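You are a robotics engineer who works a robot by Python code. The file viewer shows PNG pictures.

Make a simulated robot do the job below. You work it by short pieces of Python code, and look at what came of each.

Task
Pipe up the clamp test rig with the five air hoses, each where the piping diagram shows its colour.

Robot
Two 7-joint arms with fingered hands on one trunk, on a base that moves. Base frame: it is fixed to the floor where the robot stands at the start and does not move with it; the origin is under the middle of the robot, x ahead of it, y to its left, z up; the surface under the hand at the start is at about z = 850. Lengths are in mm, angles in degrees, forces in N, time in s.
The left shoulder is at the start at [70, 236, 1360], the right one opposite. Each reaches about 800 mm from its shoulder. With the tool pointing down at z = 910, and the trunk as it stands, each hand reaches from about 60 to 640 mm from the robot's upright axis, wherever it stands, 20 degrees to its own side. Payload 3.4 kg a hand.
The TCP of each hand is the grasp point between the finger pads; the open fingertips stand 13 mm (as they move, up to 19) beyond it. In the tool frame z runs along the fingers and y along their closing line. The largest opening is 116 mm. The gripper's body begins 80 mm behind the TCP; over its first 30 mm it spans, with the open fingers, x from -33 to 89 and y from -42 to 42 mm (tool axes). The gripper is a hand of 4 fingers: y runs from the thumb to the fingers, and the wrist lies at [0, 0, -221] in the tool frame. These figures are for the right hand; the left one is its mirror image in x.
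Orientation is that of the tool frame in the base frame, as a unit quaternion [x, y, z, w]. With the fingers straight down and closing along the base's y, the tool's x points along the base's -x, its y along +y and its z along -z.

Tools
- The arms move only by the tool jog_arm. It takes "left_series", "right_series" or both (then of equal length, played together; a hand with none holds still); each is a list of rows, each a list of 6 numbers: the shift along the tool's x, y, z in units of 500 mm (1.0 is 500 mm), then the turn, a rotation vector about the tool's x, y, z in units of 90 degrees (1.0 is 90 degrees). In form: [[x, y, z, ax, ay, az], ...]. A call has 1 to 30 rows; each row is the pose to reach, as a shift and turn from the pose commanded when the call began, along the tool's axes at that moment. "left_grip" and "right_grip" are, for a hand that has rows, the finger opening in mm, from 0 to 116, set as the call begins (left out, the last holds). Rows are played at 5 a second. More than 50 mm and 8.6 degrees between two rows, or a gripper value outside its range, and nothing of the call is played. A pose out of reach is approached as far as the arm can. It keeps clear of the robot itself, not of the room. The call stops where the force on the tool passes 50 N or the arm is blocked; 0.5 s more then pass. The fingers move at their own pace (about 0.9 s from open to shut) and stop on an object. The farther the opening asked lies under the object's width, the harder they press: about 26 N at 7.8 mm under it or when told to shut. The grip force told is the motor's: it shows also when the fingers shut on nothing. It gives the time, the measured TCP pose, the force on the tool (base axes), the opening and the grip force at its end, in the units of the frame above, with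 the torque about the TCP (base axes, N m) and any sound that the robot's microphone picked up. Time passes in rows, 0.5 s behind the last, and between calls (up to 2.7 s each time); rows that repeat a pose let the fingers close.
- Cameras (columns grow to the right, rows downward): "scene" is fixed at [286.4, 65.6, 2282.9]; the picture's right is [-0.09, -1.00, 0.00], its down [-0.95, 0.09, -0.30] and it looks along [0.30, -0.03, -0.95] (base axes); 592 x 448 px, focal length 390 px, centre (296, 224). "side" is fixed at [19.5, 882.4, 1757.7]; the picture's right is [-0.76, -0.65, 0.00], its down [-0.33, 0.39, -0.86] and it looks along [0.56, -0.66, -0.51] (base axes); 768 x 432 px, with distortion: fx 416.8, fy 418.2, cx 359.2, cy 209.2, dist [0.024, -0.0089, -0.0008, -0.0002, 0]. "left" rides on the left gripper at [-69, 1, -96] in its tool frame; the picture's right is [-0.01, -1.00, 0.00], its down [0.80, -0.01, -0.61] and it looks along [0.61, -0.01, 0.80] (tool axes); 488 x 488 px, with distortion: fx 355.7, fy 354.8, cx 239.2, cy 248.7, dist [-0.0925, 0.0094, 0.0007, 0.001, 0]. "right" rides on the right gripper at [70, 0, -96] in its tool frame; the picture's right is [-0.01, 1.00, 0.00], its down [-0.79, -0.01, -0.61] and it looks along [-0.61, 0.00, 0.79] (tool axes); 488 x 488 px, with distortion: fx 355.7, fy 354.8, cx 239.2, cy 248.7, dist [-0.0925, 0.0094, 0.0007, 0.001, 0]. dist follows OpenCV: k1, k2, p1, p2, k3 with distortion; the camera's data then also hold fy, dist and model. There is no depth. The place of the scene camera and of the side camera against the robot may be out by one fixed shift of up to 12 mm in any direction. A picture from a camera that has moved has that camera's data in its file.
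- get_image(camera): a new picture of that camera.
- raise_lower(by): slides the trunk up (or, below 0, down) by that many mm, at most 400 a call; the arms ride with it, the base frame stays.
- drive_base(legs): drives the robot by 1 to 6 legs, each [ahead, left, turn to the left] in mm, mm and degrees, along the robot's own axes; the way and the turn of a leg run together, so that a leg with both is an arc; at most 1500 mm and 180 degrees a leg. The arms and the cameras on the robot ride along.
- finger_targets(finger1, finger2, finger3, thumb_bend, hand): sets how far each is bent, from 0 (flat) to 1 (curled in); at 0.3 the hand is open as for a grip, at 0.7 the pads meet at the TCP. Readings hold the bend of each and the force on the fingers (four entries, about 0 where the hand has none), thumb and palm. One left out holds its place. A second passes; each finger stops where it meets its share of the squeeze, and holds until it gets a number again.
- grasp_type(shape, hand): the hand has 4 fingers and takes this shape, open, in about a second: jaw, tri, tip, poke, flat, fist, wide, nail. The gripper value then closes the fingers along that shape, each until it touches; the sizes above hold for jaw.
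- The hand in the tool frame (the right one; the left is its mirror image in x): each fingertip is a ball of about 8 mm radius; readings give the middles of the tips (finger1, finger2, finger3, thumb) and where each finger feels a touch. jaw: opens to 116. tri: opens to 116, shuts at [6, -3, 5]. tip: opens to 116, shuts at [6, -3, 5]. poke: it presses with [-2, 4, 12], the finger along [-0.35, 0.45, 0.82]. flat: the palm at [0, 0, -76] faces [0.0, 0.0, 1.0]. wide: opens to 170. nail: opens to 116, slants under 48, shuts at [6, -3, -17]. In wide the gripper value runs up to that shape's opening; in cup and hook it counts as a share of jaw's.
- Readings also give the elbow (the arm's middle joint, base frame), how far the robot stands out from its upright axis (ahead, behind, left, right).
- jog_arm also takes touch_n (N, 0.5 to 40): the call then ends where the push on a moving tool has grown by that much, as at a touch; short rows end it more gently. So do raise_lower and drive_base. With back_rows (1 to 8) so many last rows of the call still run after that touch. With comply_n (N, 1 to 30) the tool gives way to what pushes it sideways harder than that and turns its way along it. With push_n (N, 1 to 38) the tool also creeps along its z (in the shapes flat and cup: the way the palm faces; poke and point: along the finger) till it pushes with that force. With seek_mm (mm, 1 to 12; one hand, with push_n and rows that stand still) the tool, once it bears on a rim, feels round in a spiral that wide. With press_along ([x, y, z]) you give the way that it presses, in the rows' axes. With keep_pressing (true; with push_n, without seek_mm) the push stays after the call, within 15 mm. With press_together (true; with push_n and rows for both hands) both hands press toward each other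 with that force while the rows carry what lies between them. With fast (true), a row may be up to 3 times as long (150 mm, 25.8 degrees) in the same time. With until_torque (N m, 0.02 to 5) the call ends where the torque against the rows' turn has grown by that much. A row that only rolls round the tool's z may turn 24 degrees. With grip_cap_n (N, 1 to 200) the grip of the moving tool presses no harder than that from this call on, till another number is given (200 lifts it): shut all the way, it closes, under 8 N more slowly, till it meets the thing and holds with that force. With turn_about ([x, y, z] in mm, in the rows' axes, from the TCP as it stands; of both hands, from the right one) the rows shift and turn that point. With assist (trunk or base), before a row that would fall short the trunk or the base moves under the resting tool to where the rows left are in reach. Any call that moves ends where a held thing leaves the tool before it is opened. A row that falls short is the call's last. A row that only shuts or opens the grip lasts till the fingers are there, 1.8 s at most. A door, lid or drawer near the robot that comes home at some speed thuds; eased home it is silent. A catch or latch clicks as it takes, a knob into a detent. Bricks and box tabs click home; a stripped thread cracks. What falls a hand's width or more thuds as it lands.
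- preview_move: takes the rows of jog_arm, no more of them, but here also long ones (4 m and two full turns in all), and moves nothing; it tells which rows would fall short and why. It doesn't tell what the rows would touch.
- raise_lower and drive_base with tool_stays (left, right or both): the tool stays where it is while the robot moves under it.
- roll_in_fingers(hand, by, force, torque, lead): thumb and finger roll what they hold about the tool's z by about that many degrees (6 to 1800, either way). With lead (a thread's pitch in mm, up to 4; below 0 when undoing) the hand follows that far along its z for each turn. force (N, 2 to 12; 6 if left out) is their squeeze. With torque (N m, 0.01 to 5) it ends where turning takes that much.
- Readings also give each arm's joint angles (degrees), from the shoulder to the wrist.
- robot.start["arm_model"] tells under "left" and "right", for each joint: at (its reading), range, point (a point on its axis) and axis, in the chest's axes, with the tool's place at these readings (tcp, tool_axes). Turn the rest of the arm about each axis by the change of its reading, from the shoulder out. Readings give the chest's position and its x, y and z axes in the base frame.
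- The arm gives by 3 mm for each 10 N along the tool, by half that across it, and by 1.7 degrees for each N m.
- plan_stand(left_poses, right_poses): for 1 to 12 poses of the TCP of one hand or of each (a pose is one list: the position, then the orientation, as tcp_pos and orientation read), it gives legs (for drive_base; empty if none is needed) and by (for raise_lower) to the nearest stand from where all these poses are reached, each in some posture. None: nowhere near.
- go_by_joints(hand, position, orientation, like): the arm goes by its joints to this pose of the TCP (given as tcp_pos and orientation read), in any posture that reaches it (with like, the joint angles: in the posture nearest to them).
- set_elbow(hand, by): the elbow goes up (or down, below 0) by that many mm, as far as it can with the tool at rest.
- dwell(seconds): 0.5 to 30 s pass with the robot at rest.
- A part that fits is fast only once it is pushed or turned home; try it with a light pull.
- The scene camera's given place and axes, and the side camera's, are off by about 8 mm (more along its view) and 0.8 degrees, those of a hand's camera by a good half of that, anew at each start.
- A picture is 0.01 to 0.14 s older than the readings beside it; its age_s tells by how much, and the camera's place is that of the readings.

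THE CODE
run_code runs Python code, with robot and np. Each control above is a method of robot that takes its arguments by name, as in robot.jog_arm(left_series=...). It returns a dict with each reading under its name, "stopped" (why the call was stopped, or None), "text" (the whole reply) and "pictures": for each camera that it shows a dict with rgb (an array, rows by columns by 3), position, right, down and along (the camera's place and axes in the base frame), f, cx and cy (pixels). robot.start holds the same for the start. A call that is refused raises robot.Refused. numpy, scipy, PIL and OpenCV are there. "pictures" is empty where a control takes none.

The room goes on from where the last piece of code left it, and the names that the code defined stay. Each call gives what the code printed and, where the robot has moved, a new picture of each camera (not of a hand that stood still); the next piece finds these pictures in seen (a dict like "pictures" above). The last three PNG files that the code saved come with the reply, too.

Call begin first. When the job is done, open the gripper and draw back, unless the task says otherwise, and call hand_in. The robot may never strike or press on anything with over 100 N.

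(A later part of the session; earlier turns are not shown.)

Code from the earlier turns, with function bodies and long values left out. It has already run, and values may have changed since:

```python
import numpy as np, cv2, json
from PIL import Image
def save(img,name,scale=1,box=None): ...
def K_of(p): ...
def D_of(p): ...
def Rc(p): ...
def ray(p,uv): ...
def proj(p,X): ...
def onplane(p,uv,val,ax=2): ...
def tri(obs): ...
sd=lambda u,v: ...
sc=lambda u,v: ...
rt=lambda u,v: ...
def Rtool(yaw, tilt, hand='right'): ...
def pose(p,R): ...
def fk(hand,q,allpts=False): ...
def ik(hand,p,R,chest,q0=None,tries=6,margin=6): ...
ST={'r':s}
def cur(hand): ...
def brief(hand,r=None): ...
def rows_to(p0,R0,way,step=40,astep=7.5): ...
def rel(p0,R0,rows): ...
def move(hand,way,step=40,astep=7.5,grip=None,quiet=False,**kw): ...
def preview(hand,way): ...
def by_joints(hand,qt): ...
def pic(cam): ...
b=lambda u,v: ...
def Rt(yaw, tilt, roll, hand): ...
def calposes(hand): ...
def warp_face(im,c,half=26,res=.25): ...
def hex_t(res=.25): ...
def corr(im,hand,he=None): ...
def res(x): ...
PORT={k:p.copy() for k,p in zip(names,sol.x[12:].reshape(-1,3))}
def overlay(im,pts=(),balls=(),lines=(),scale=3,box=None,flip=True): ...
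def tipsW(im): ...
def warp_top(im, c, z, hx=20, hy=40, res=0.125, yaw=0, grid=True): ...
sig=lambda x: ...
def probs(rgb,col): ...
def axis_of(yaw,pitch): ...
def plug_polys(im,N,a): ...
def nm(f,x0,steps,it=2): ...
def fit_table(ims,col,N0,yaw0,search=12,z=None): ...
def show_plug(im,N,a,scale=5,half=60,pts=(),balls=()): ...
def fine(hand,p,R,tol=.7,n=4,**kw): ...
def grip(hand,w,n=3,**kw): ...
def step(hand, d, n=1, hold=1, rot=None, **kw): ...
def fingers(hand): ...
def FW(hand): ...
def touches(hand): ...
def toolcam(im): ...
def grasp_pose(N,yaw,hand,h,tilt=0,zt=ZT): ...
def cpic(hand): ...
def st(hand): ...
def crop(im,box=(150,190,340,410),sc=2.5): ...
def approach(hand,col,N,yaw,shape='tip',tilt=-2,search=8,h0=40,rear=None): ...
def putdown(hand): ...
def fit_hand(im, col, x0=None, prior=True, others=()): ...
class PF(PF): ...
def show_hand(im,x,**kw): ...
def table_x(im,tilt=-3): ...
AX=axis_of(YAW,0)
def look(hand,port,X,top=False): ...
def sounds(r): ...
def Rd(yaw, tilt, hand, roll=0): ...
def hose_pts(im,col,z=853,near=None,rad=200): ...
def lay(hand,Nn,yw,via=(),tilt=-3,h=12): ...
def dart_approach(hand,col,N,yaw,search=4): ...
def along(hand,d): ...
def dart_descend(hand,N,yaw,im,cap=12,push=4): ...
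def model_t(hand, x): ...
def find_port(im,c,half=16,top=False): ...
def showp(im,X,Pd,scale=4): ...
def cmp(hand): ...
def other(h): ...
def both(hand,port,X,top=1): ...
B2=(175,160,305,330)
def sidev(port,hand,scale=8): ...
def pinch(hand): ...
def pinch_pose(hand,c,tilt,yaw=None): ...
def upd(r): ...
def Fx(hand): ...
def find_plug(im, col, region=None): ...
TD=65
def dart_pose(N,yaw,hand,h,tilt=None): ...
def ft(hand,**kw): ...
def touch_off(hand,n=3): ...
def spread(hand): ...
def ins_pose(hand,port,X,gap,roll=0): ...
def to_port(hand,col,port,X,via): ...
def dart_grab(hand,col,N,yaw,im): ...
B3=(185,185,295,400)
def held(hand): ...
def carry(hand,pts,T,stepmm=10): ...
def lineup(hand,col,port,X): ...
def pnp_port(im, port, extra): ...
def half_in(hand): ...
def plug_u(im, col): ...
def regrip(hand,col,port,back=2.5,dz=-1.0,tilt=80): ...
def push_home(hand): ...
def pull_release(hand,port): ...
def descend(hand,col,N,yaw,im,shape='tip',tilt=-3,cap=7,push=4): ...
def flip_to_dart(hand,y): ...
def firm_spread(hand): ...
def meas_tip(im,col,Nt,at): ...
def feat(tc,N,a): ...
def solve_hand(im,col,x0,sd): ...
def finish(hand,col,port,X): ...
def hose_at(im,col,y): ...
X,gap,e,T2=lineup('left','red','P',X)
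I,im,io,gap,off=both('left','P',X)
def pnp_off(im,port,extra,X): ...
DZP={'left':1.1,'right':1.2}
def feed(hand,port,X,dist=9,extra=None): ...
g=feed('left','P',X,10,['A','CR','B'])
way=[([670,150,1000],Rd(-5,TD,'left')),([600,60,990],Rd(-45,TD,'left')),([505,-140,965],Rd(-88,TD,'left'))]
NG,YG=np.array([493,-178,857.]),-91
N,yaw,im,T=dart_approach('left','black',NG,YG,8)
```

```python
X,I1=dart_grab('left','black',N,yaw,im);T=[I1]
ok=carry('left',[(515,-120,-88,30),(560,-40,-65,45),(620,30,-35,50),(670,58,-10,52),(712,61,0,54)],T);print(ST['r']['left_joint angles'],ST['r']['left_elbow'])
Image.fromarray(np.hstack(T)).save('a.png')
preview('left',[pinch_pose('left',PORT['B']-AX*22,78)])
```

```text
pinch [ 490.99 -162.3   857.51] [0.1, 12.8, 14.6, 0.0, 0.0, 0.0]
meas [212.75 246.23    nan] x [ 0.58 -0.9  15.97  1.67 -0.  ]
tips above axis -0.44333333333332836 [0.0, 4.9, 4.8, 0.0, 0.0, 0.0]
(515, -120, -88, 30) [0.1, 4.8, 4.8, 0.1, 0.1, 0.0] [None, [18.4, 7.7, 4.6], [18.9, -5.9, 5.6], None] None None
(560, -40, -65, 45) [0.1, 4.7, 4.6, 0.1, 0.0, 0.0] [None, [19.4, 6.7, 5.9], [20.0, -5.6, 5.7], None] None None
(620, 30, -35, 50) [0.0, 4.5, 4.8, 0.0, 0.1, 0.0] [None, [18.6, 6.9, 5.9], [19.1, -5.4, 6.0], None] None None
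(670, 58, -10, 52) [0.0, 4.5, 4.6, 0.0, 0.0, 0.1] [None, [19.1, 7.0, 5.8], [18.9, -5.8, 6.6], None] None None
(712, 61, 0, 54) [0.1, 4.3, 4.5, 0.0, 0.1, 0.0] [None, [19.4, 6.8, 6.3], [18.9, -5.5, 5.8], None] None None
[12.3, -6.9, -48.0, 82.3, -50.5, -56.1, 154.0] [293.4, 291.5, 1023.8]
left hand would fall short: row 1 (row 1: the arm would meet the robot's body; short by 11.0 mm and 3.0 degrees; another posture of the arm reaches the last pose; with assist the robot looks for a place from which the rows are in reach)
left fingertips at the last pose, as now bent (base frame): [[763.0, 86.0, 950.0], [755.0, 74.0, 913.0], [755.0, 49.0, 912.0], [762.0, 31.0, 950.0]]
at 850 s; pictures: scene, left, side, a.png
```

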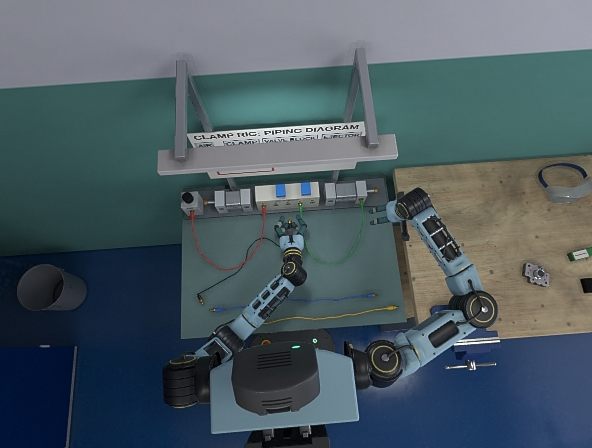

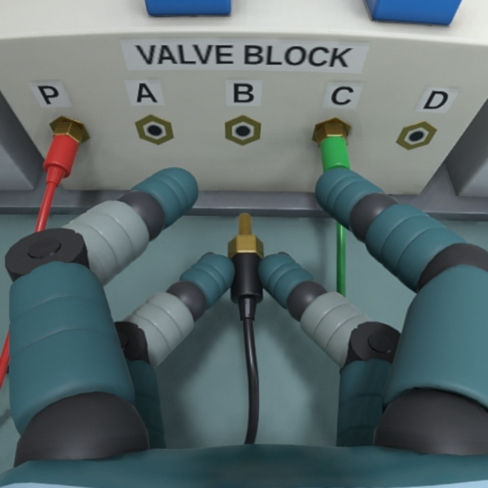

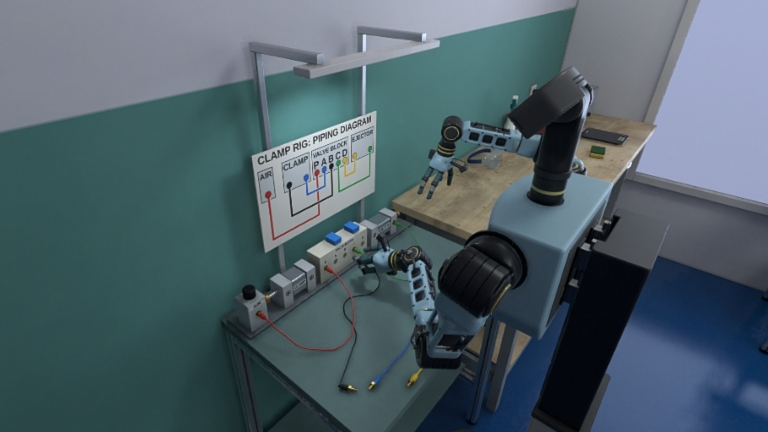

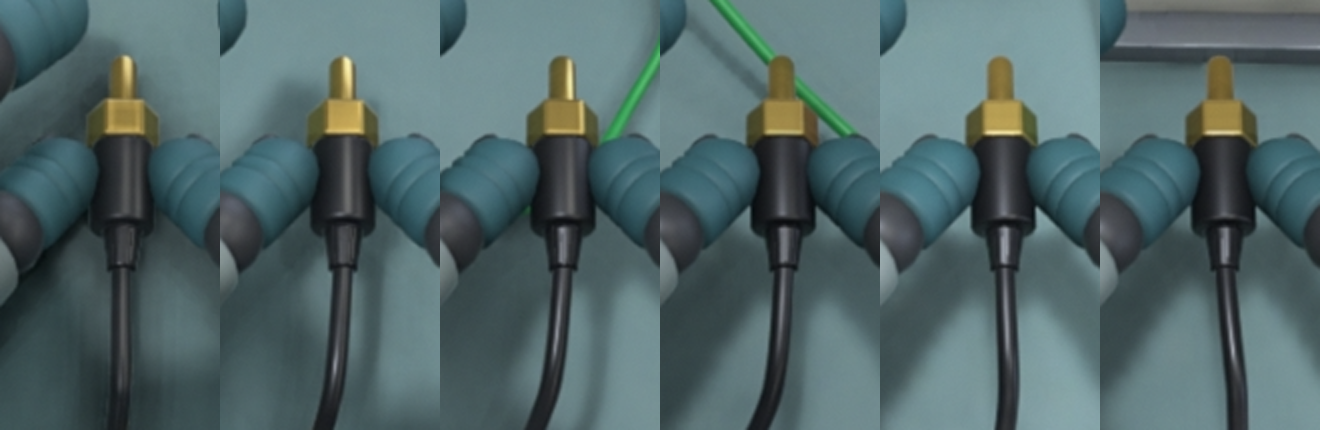

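```python
import inspect
h='left'
r=upd(robot.drive_base(legs=[[0,-85,0]],tool_stays='left'));print(r['text'][:600]);print(ST['r']['robot x, y, heading']);st(h);print(ST['r']['left_joint angles'],ST['r']['left_elbow'],ST['r']['right_elbow'])
preview(h,[ins_pose(h,'B',X,3),pinch_pose(h,PORT['B']-AX*22,78)])
im=cpic(h);save(im,'a.png',2)
```

```text
clock: 852.9
left_tcp_pos: [701.4, 61.5, 930.6]
left_orientation: [0.0, 0.843, -0.001, 0.538]
left_wrist_force: [-0.4, 0.0, -0.1]
left_torque: [0.02, -0.01, 0.01]
left_width: 40.2
left_gripper_force: 4.4
left_shape: fingers
left_bend: [0.58, 0.67, 0.67, 0.55]
left_finger forces: [0.1, 4.4, 4.5, 0.1, 0.0, 0.0]
left_fingertips: [[-19.0, 25.3, 4.6], [19.3, 13.3, 5.9], [19.3, -11.4, 5.7], [-19.2, -30.2, 4.4]]
left_touch: [-, [19.2, 5.7, 5.8], [18.3, -6.0, 6.3], -]
left_joint angles: [7.8, 6.7, -43.4, 96.5, -41.3, -53.8, 149.0]
left_elbow: [276.1, 271.3, 1014.4]
right_tcp_pos: [651.6, -354.0, 1079.
[149.4, 22.9, -0.5]
left t 852.9 p [701.4, 61.5, 930.6] F [-0.4, 0.0, -0.1] T [0.02, -0.01, 0.01] w 40.2 g 4.4 stop None {}
   tips [[-19.0, 25.3, 4.6], [19.3, 13.3, 5.9], [19.3, -11.4, 5.7], [-19.2, -30.2, 4.4]] ff [0.1, 4.4, 4.5, 0.1, 0.0, 0.0] bend [0.58, 0.67, 0.67, 0.55] fingers
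   touch [None, [19.2, 5.7, 5.8], [18.3, -6.0, 6.3], None]
[7.8, 6.7, -43.4, 96.5, -41.3, -53.8, 149.0] [276.1, 271.3, 1014.4] [327.2, -464.0, 1263.1]
every row is in reach
left fingertips at the last pose, as now bent (base frame): [[763.0, 85.0, 950.0], [755.0, 73.0, 913.0], [755.0, 49.0, 912.0], [762.0, 30.0, 950.0]]
at 853 s; pictures: scene, right, side, a.png
```

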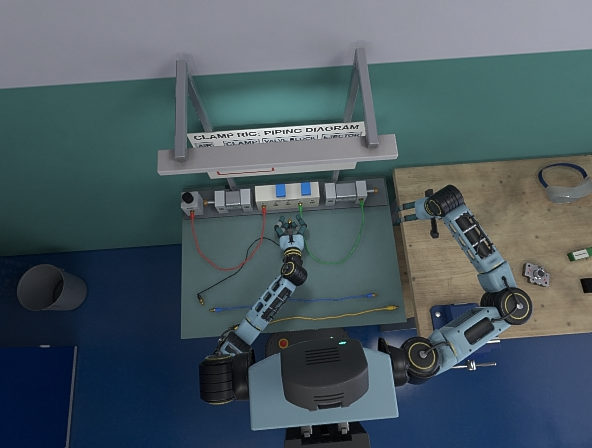

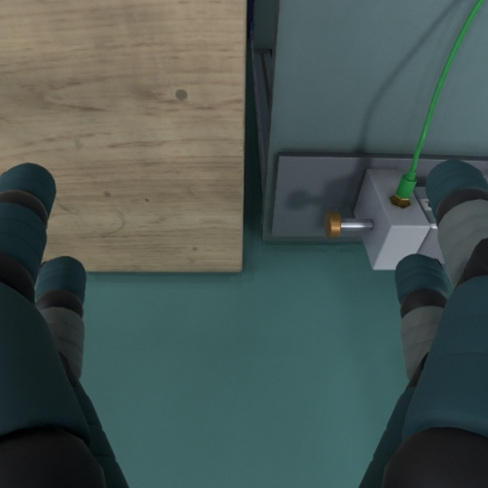

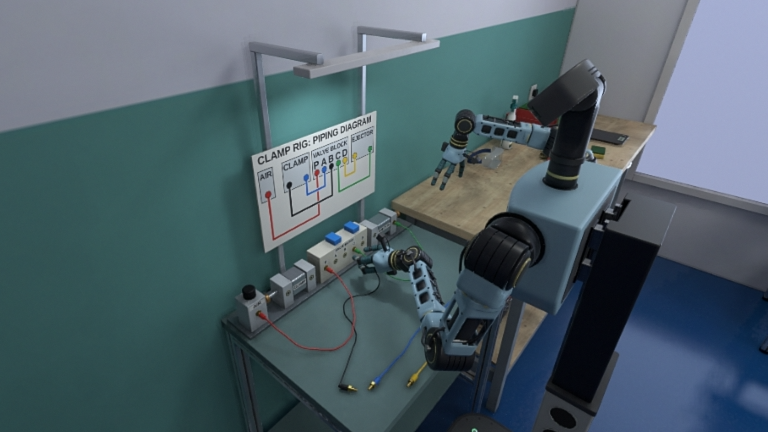

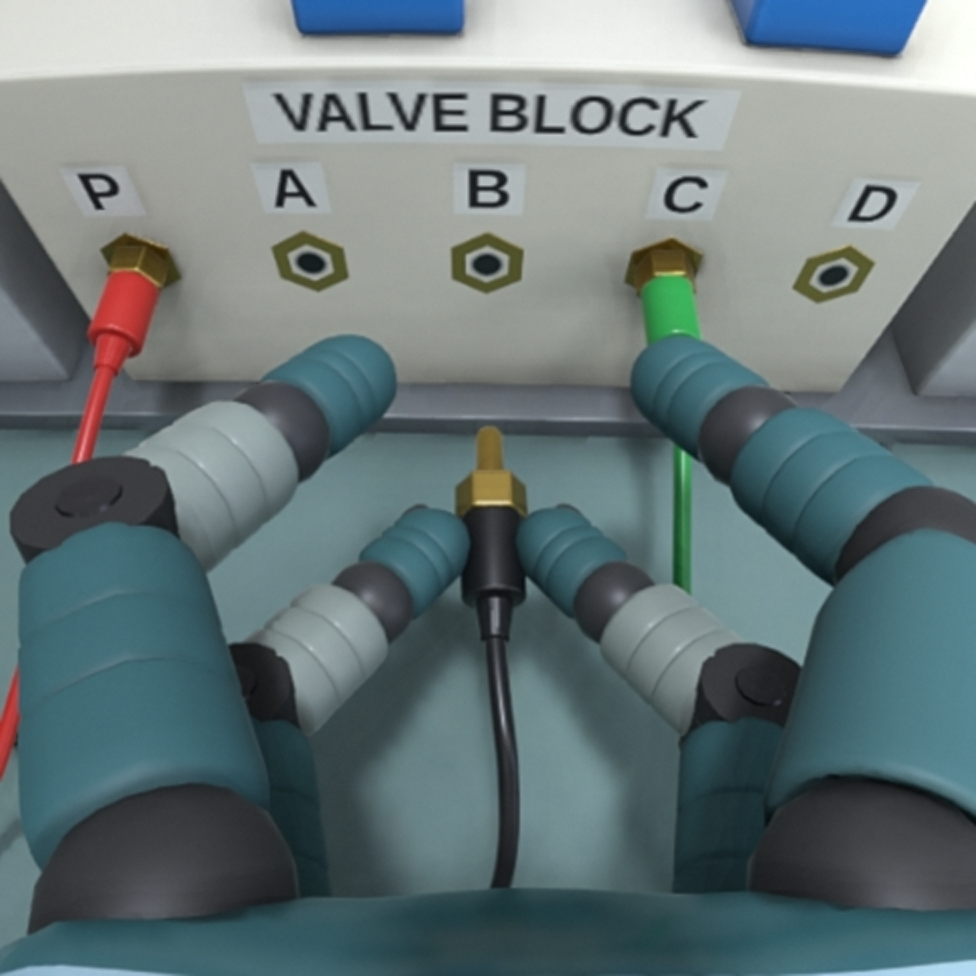

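```python
firm_spread(h)
X,gap,e,T=lineup(h,'black','B',X)
im=cpic(h);g,off=pnp_off(im,'B',['A','D'],X)
hh=min(t.shape[0] for t in T);Image.fromarray(np.hstack([t[:hh] for t in T])).save('a.png')
```

```text
[0.0, 7.3, 7.4, 0.0, 0.1, 0.1]
meas [213.58 244.55 247.83] x [ 1.22 -0.94 15.92  1.86 -1.14]
look B score 0.91 port-map [0. 2. 1.] gap 12.79 off [2.76 0.4 ] yaw/pitch -0.8 0.0
look B score 0.95 port-map [0.   2.5  2.25] gap 2.81 off [-0.01  3.57] yaw/pitch -0.9 -0.0
look B score 0.94 port-map [0.   2.25 1.5 ] gap 2.73 off [-0.05  1.28] yaw/pitch -0.9 -0.0
pinch [744.11  63.62 913.27] [0.1, 7.3, 7.3, 0.0, 0.0, 0.0] [307.8, 266.3, 1021.7]
pnp ['B', 'A', 'D'] gap 2.89 off [-0.16  0.58]
at 862 s; pictures: scene, left, side, a.png
```

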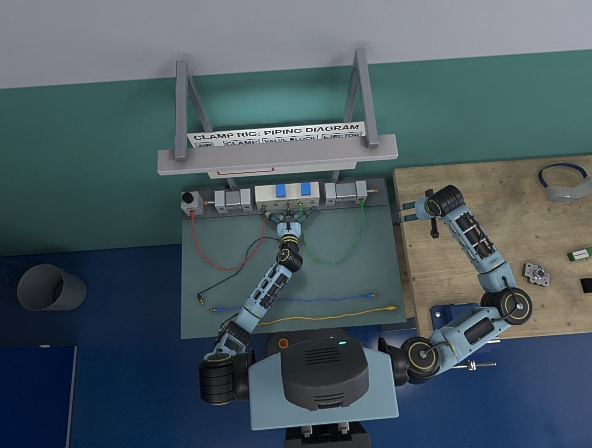

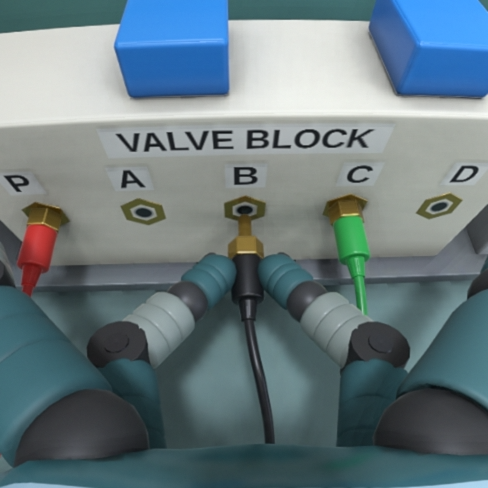

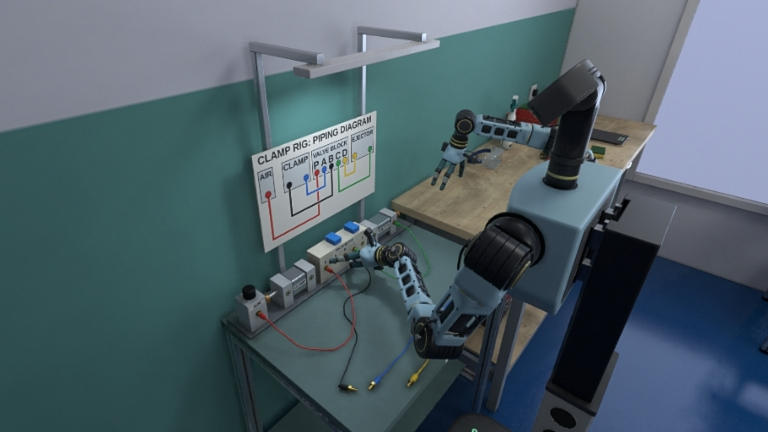

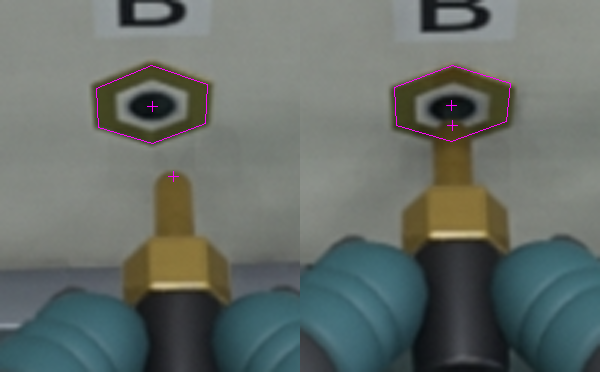

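```python
offs=[off]
for i in range(2):
    im=cpic(h);g,off=pnp_off(im,'B',['A','D'],X);offs.append(off)
o=np.mean(offs,0);print(o)
dz=(o[2]+DZP['left'])*.7
step(h,[0,o[1],dz],1,1);print(pinch(h))
im=cpic(h);g,off=pnp_off(im,'B',['A','D'],X)
g=feed(h,'B',X,9,extra=['A','D']);print(g,ST['r']['left_finger forces'])
```

```text
pnp ['B', 'A', 'D'] gap 2.89 off [-0.16  0.58]
pnp ['B', 'A', 'D'] gap 2.89 off [-0.16  0.58]
[-0.   -0.16  0.58]
[744.11  63.32 914.57]
pnp ['B', 'A', 'D'] gap 2.77 off [-0.18 -0.57]
left t 865.2 p [755.0, 62.8, 934.0] F [-2.5, -0.6, -0.3] T [0.0, 0.05, 0.0] w 169.0 g 8.0 stop None {}
look B score 0.95 port-map [0.  2.5 1.5] gap -4.47 off [ 0.01 -1.07] yaw/pitch -0.9 -0.0
pnp ['B', 'A', 'D'] gap -4.21 off [-0.05 -1.8 ]
-4.208465842776356 [0.0, 7.7, 8.0, 0.0, 0.1, 0.1]
at 865 s; pictures: scene, left, side, b.png
```

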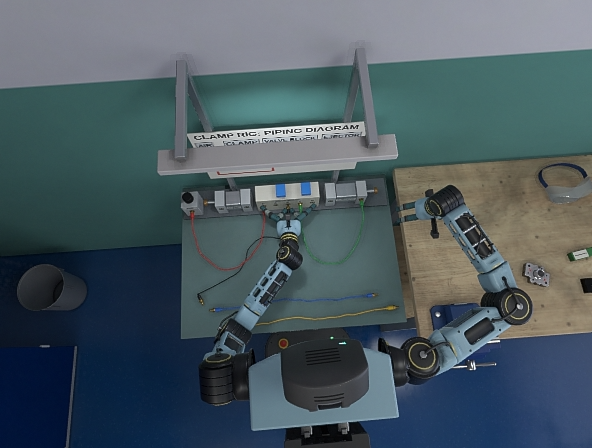

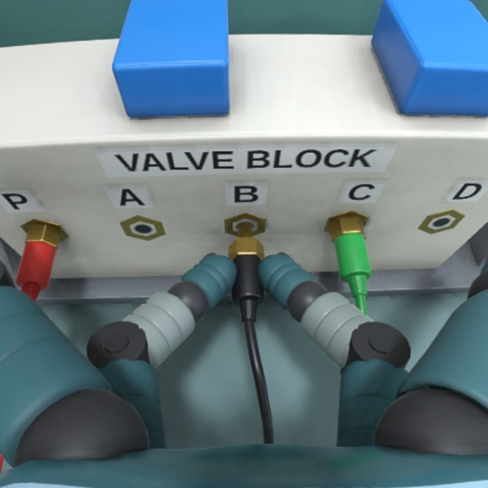

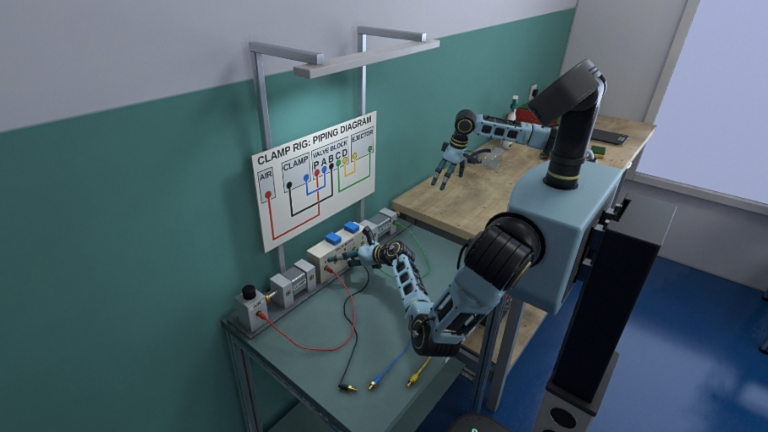

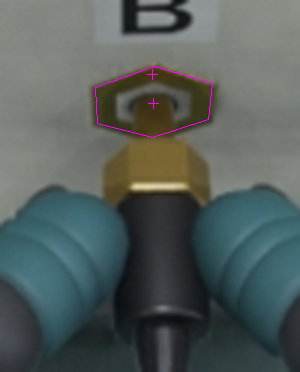

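```python
im=cpic(h);print('dy test',plug_u(im,'black'))
def finish(hand,col,port,X,tilt=78):
    half_in(hand)
    T,o=regrip(hand,col,port,back=np.clip(20-X[2],1.5,4.5),tilt=tilt)
    if o is not None and -2<o<1.2 and held(hand) and push_home(hand):
        I=pull_release(hand,port);T.append(cv2.resize(I,None,fx=T[0].shape[0]/I.shape[0],fy=T[0].shape[0]/I.shape[0])[:T[0].shape[0]])
    else: print('NOT FINISHED');T.append(crop(cpic(hand),B2,2.5))
    h=min(t.shape[0] for t in T);Image.fromarray(np.hstack([t[:h] for t in T])).save('a.png')
if abs(plug_u(im,'black'))<2: finish(h,'black','B',X)
```

```text
dy test 1.1441136725478755
  half [756.7  61.4 935.3] [-5.0, -0.4, 0.5] False
  half [759.4  62.2 934.6] [-5.1, -0.5, -0.8] False
  half [761.3  62.2 933.7] [-8.5, 0.0, 0.4] False
dy 1.9908944731383942 pinch [756.95  62.32 915.48] [752.03  61.15 914.56]
above axis 0.5383333333333364 [1.1, 0.5, -1.6] [0.1, 23.2, 23.0, 0.0, 0.1, 0.1]
  push [752.3, 63.0, 933.0] [-3.2, -1.0, 0.3] [0.0, 24.0, 23.7, 0.0] None None
  push [753.1, 63.2, 933.2] [-8.0, 0.0, -0.1] [0.1, 24.9, 25.3, 0.0] None None
  push [753.4, 64.0, 931.9] [-11.8, 0.0, 0.4] [0.0, 26.5, 26.7, 0.1] None None
  push [759.1, 63.5, 931.4] [-10.6, 0.0, 1.6] [0.0, 26.7, 26.6, 0.0] snap None
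  push [759.4, 63.5, 931.7] [-14.0, 1.5, -0.1] [0.0, 27.4, 26.9, 0.0] None None
  push [759.3, 62.3, 934.4] [-20.3, 2.1, -1.9] [0.0, 28.8, 27.7, 0.1] None None
  pull test 2.0 -> 8.5 moved -0.9 None
left t 894.7 p [728.5, 63.9, 963.7] F [-0.2, -0.2, 0.0] T [-0.04, 0.01, 0.0] w 49.2 g 0.2 stop None {}
at 895 s; pictures: scene, left, side, a.png
```

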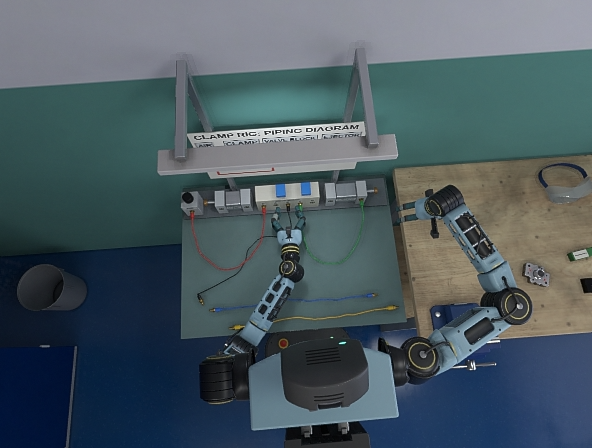

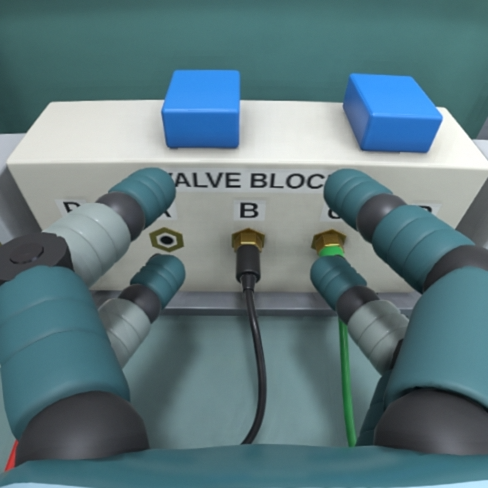

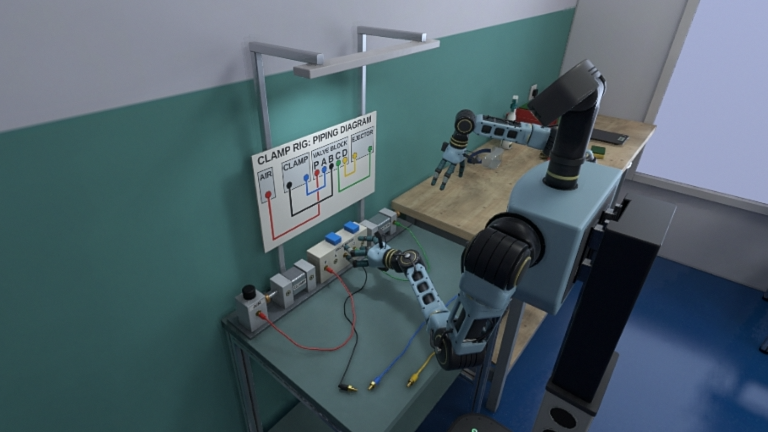

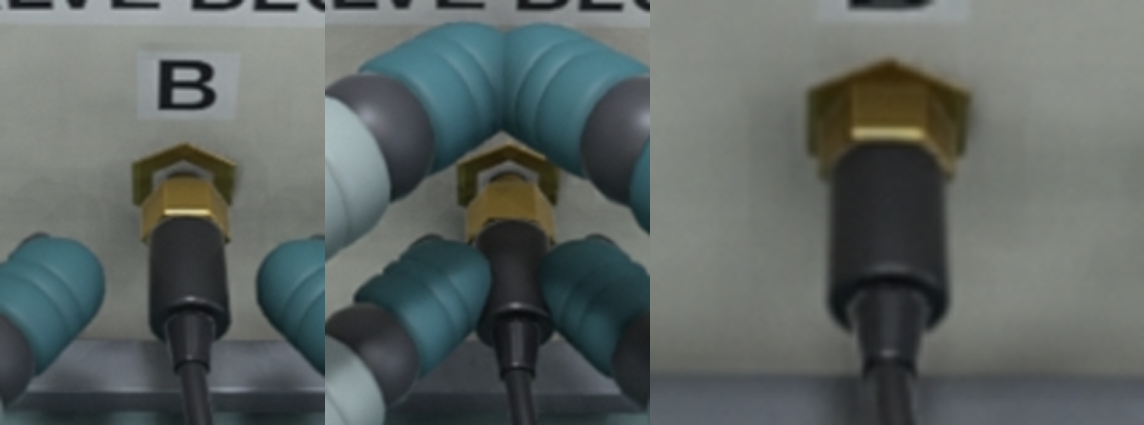

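```python
move(h,[([680,75,985],Rd(0,45,h)),([620,120,1010],Rd(0,8,h))])
r=upd(robot.drive_base(legs=[[0,105,0]]));print(ST['r']['robot x, y, heading'],r['stopped'],cur(h)[0])
move(h,[([560,270,1020],Rd(0,5,h))],grip=100)
im=cpic(h);save(im,'a.png',2)
sc=pic('scene');save(sc,'b.png',4,(170,180,410,345))
for u in [(199,294),(203,303)]: print(onplane(sc,u,857))
```

```text
left t 897.9 p [618.9, 119.8, 1010.7] F [0.5, -0.2, -0.1] T [0.0, 0.06, 0.02] w 49.3 g 0.1 stop None {}
   err [-1.1 -0.2  0.7] 0.3 q [41.2, 19.4, -42.6, 105.7, 39.2, -114.9, 140.7]
[149.8, 128.7, 0.0] None [ 619.4  230.6 1010.5]
left t 901.0 p [559.8, 267.4, 1019.2] F [-0.9, 0.5, 0.4] T [0.0, -0.01, 0.04] w 101.3 g 0.1 stop None {}
   err [-0.2 -2.6 -0.8] 0.2 q [39.9, 33.6, -44.0, 120.9, 53.4, -115.5, 150.0]
[496.24 399.67 857.  ]
[462.73 385.84 857.  ]
at 901 s; pictures: scene, right, left, side, a.png, b.png
```

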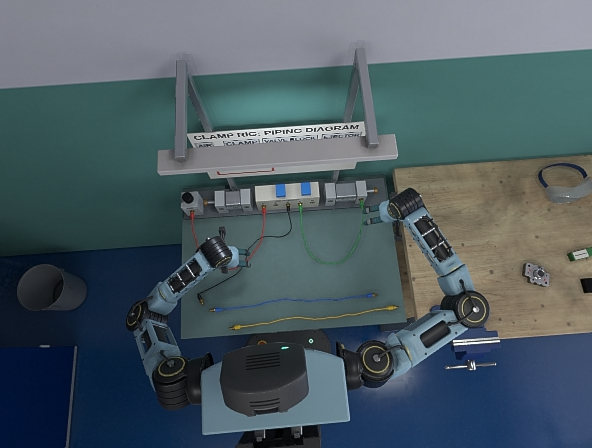

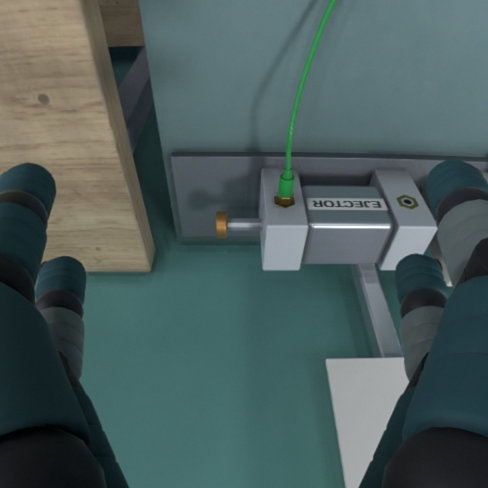

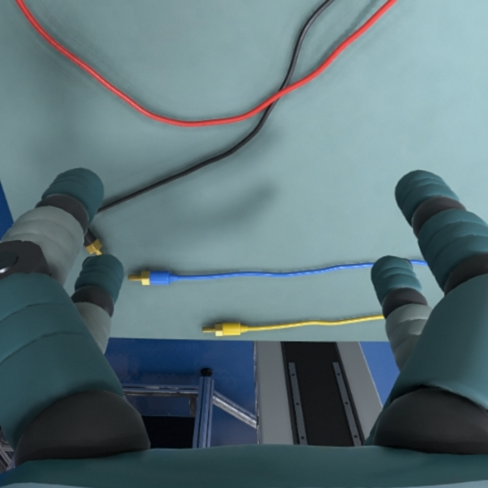

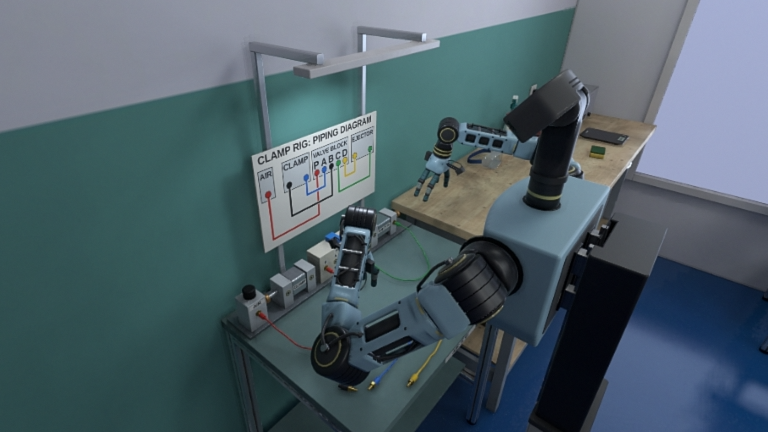

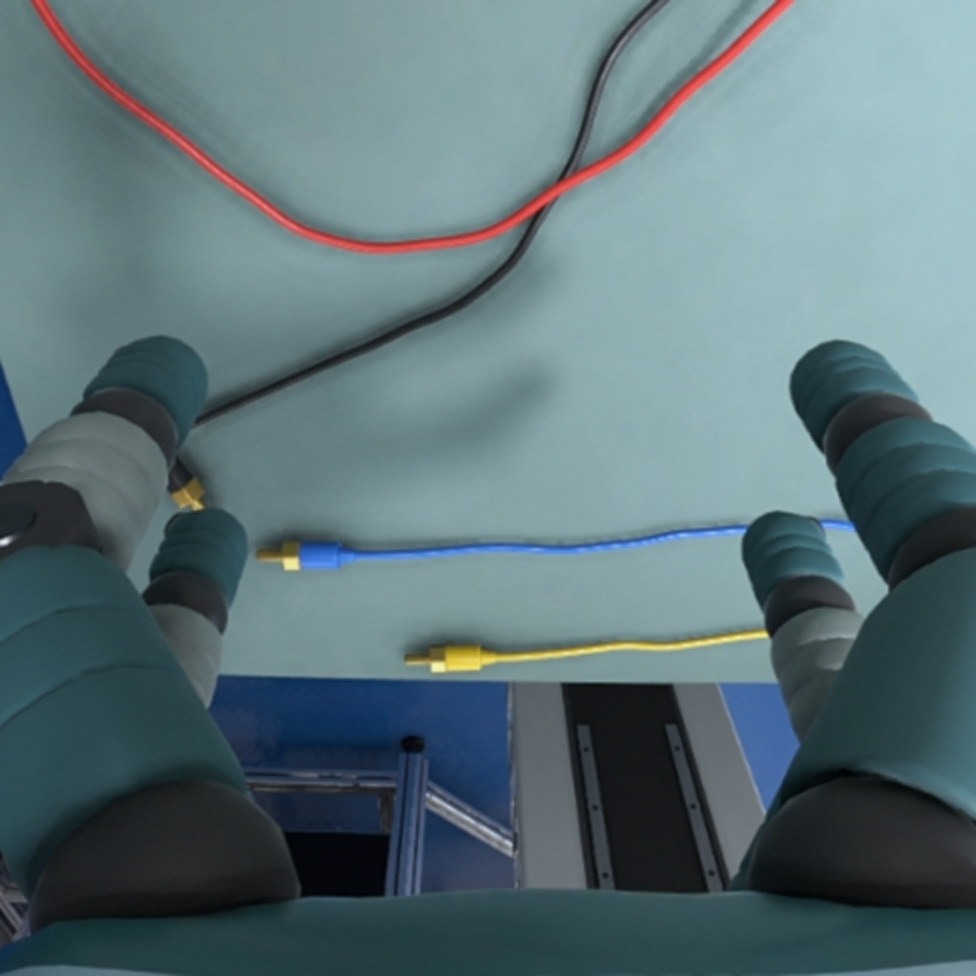

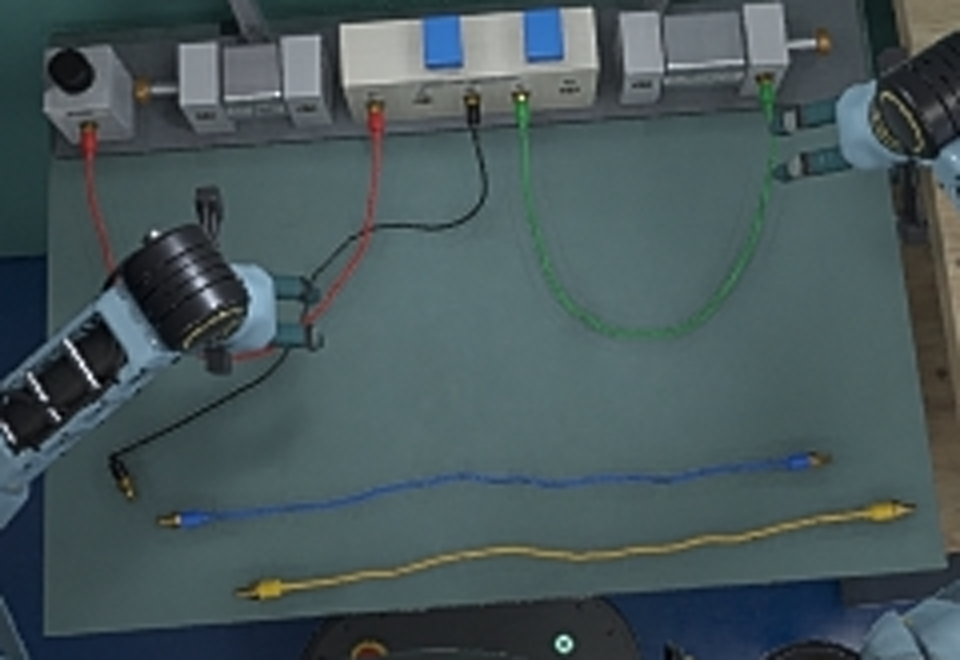

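```python
for u in [(187/2,493/2),(178/2,470/2),(200/2,418/2),(291/2,556/2),(437/2,658/2)]: print(onplane(im,u,857))
N0=np.array([468,388,857.])
p,R=cur(h)
way=[([520,370,990],Rd(10,5,h)),grasp_pose(N0,208,h,40,-3,4.6),grasp_pose(N0,208,h,0,-3,4.6)]
preview(h,way)
preview(h,way+[grasp_pose(np.array([470,390,857.]),150,h,12,-3,4.6),grasp_pose(np.array([500,400,857.]),90,h,12,-3,4.6),grasp_pose(np.array([700,320,857.]),0,h,12,-3,4.6)])
print(ST['r']['chest position'])
```

```text
[456.56 401.68 857.  ]
[468.61 403.27 857.  ]
[494.22 388.15 857.  ]
[421.51 358.48 857.  ]
[355.25 290.5  857.  ]
every row is in reach
left fingertips at the last pose, as now bent (base frame): [[490.0, 465.0, 863.0], [456.0, 447.0, 860.0], [510.0, 345.0, 860.0], [544.0, 363.0, 863.0]]
left hand would fall short: row 20 (row 20: the arm would meet the robot's body; short by 8.0 mm and 96.0 degrees; another posture of the arm reaches the last pose; with assist the robot looks for a place from which the rows are in reach)
left fingertips at the last pose, as now bent (base frame): [[645.0, 262.0, 875.0], [683.0, 262.0, 873.0], [684.0, 378.0, 873.0], [646.0, 378.0, 875.0]]
[151.7, 125.7, 1280.8]
at 901 s; pictures: scene, side
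```

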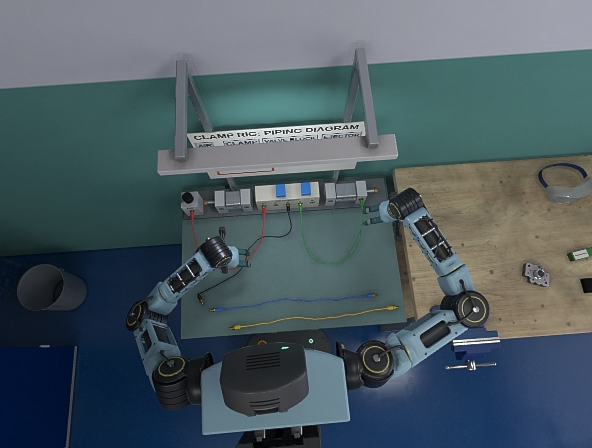

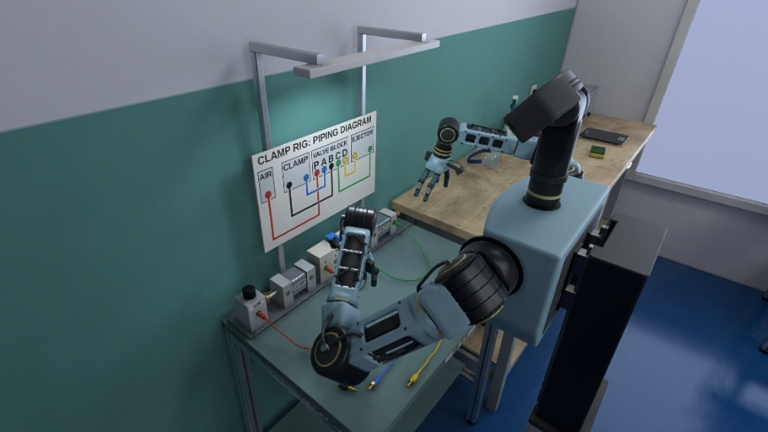

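```python
N0=np.array([458,400,857.])
move(h,[([520,370,990],Rd(10,5,h)),grasp_pose(N0,200,h,60,-3,4.6)],grip=25)
print(ST['r']['left_elbow'])
r=upd(robot.set_elbow(hand=h,by=120));print(ST['r']['left_elbow'],ST['r']['left_joint angles'])
im=cpic(h);N,yaw,s_=fit_table([im],'black',N0,200,12);print(N,yaw,s_)
Image.fromarray(show_plug(im,N,axis_of(yaw,0),half=80,scale=4)).save('a.png')
preview(h,[grasp_pose(N,yaw,h,0,-3,4.6),grasp_pose(np.array([480,410,857.]),150,h,12,-3,4.6),grasp_pose(np.array([520,410,857.]),90,h,12,-3,4.6),grasp_pose(np.array([700,320,857.]),0,h,12,-3,4.6)])
```

```text
left t 902.8 p [490.5, 414.4, 928.1] F [-0.3, -0.4, 0.0] T [-0.03, 0.02, 0.01] w 23.7 g 0.0 stop None {}
   err [-0.61  2.35  2.51] 0.4 q [6.2, 69.7, -29.2, 130.6, 57.0, -86.1, 157.6]
[253.5, 613.6, 1177.8]
[313.0, 620.3, 1294.5] [107.0, 74.2, -138.1, 130.0, 68.4, -62.3, 169.4]
[454.17 401.65 857.  ] 204.8162900868423 192.2587354050922
left hand would fall short: row 15, 16 (row 15: the arm would meet the robot's body; short by 9.0 mm and 110.0 degrees; another posture of the arm reaches the last pose; with assist the robot looks for a place from which the rows are in reach)
left fingertips at the last pose, as now bent (base frame): [[647.0, 299.0, 873.0], [685.0, 299.0, 871.0], [685.0, 340.0, 871.0], [647.0, 340.0, 873.0]]
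at 905 s; pictures: scene, left, side, a.png
```

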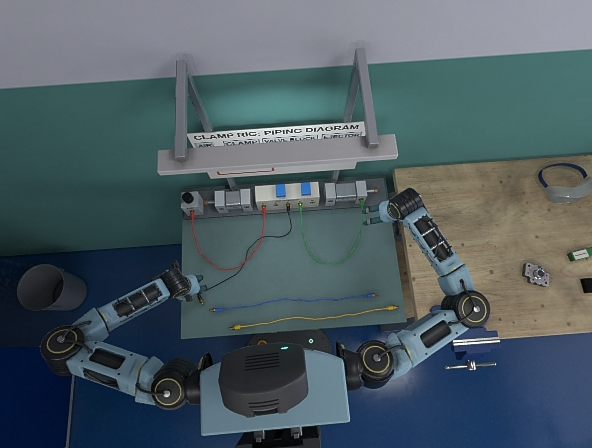

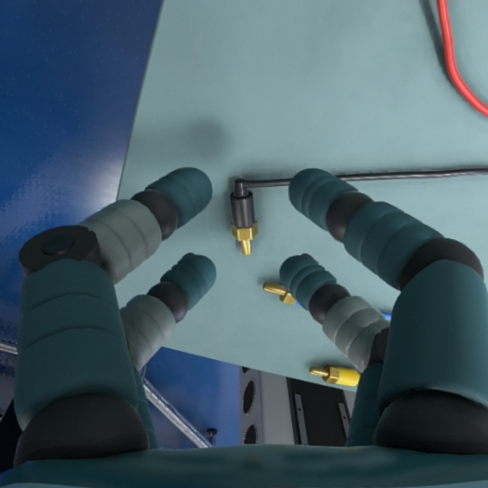

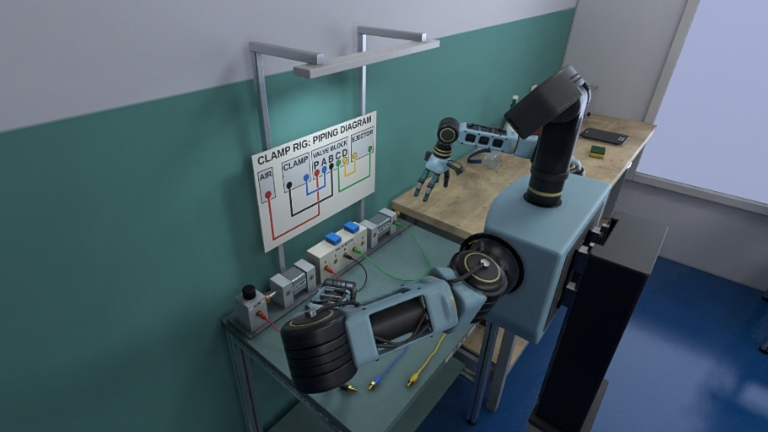

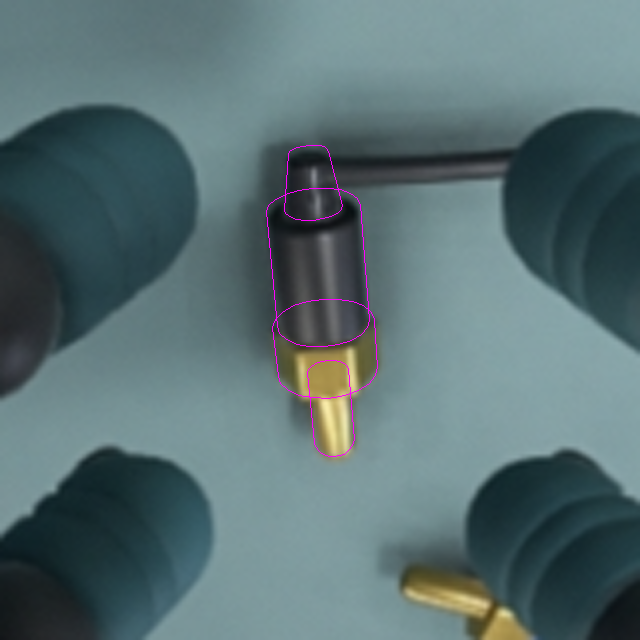

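```python
r=upd(robot.set_elbow(hand=h,by=-45));print(ST['r']['left_elbow'],ST['r']['left_joint angles'])
N,yaw,im,T=approach(h,'black',N,yaw,search=4,tilt=-3)
print(ST['r']['left_joint angles'])
im=descend(h,'black',N,yaw,im);T.append(crop(im,B3,2));print(held(h),ST['r']['left_joint angles'])
hh=min(t.shape[0] for t in T);Image.fromarray(np.hstack([t[:hh] for t in T])).save('a.png')
```

```text
[291.6, 628.3, 1251.9] [74.4, 79.3, -102.0, 130.6, 66.0, -70.7, 165.6]
fit1 [454.1  399.88 857.  ] 204.6 205
fit2 [453.3  400.41 857.  ] 204.5 127
[68.3, 75.5, -104.6, 125.7, 59.5, -64.9, 173.0]
left t 916.0 p [486.6, 416.3, 864.4] F [-0.8, -0.4, 3.4] T [0.0, 0.1, 0.06] w 3.9 g 6.9 stop None {}
   tips [[-18.9, 6.1, 2.4], [19.3, 11.9, 3.8], [19.7, -12.1, 3.2], [-18.7, -5.3, 2.1]] ff [0.0, 8.1, 8.3, 0.1, 0.0, 0.1] bend [0.71, 0.67, 0.68, 0.73] tip
   touch [None, [19.0, 7.5, 6.1], [20.3, -7.5, 7.2], None]
lifted [0.1, 6.1, 6.0, 0.0, 0.0, 0.0]
True [67.4, 75.2, -104.2, 124.7, 59.3, -64.2, 172.1]
at 917 s; pictures: scene, left, side, a.png
```

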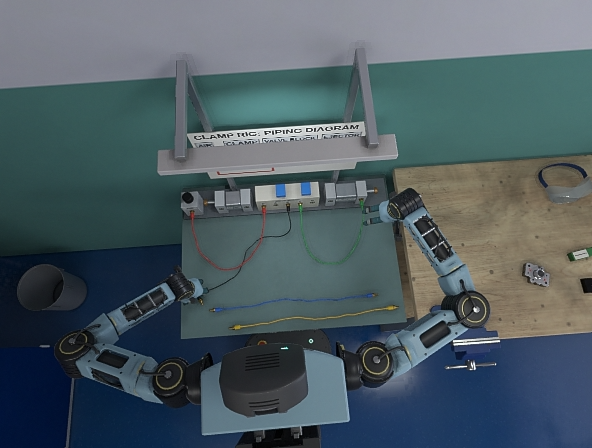

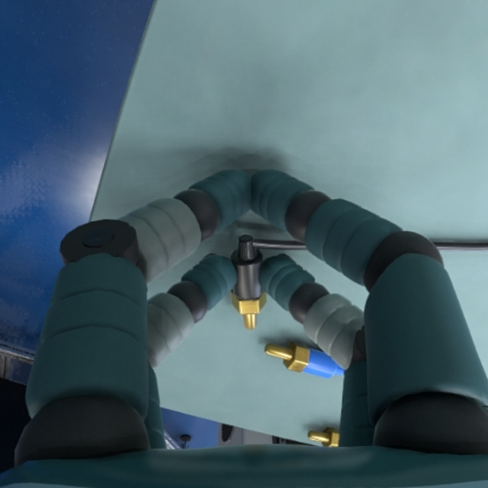

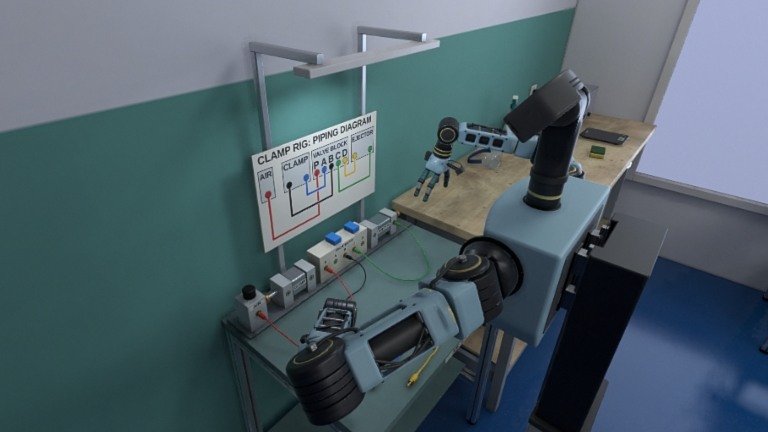

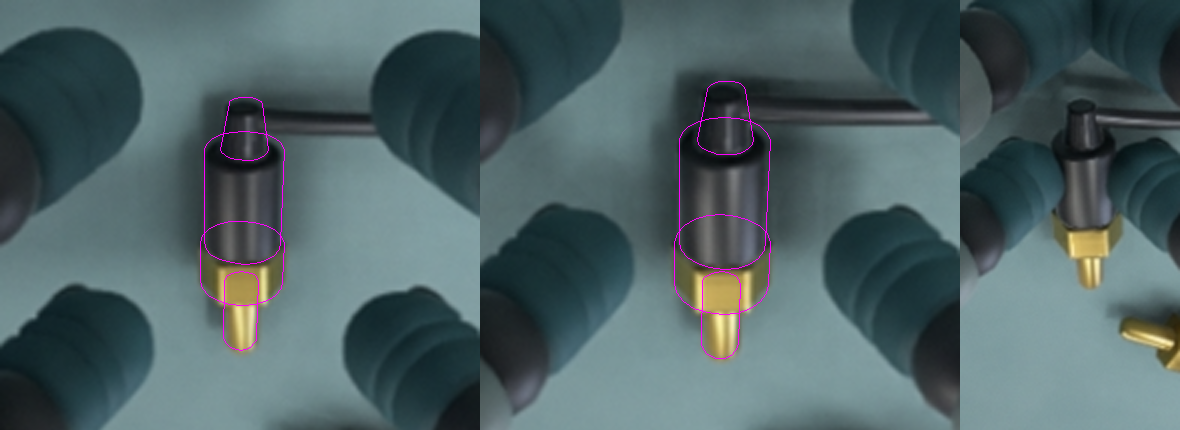

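```python
T=[]
for v in [(470,405,160,12),(495,400,110,14),(525,385,60,22)]:
    r=move(h,[grasp_pose(np.array([v[0],v[1],857.]),v[2],h,v[3],-3,4.6)],step=10,astep=4,quiet=True)
    print(v,ST['r']['left_finger forces'],ST['r']['left_joint angles'],r['stopped'],r.get('heard'));T.append(crop(cpic(h),(120,130,370,380),1.6))
    if not held(h):break
Image.fromarray(np.hstack(T)).save('a.png')
```

```text
(470, 405, 160, 12) [0.0, 5.9, 6.0, 0.0, 0.1, 0.0] [68.9, 71.1, -103.6, 122.6, 62.3, -64.3, 128.9] None None
(495, 400, 110, 14) [0.0, 5.9, 5.8, 0.0, 0.0, 0.1] [72.2, 66.5, -106.7, 121.0, 65.3, -62.9, 80.3] None None
(525, 385, 60, 22) [0.0, 5.9, 5.8, 0.1, 0.0, 0.0] [75.9, 63.1, -108.5, 119.5, 70.7, -65.1, 30.9] None None
at 926 s; pictures: scene, left, side, a.png
```

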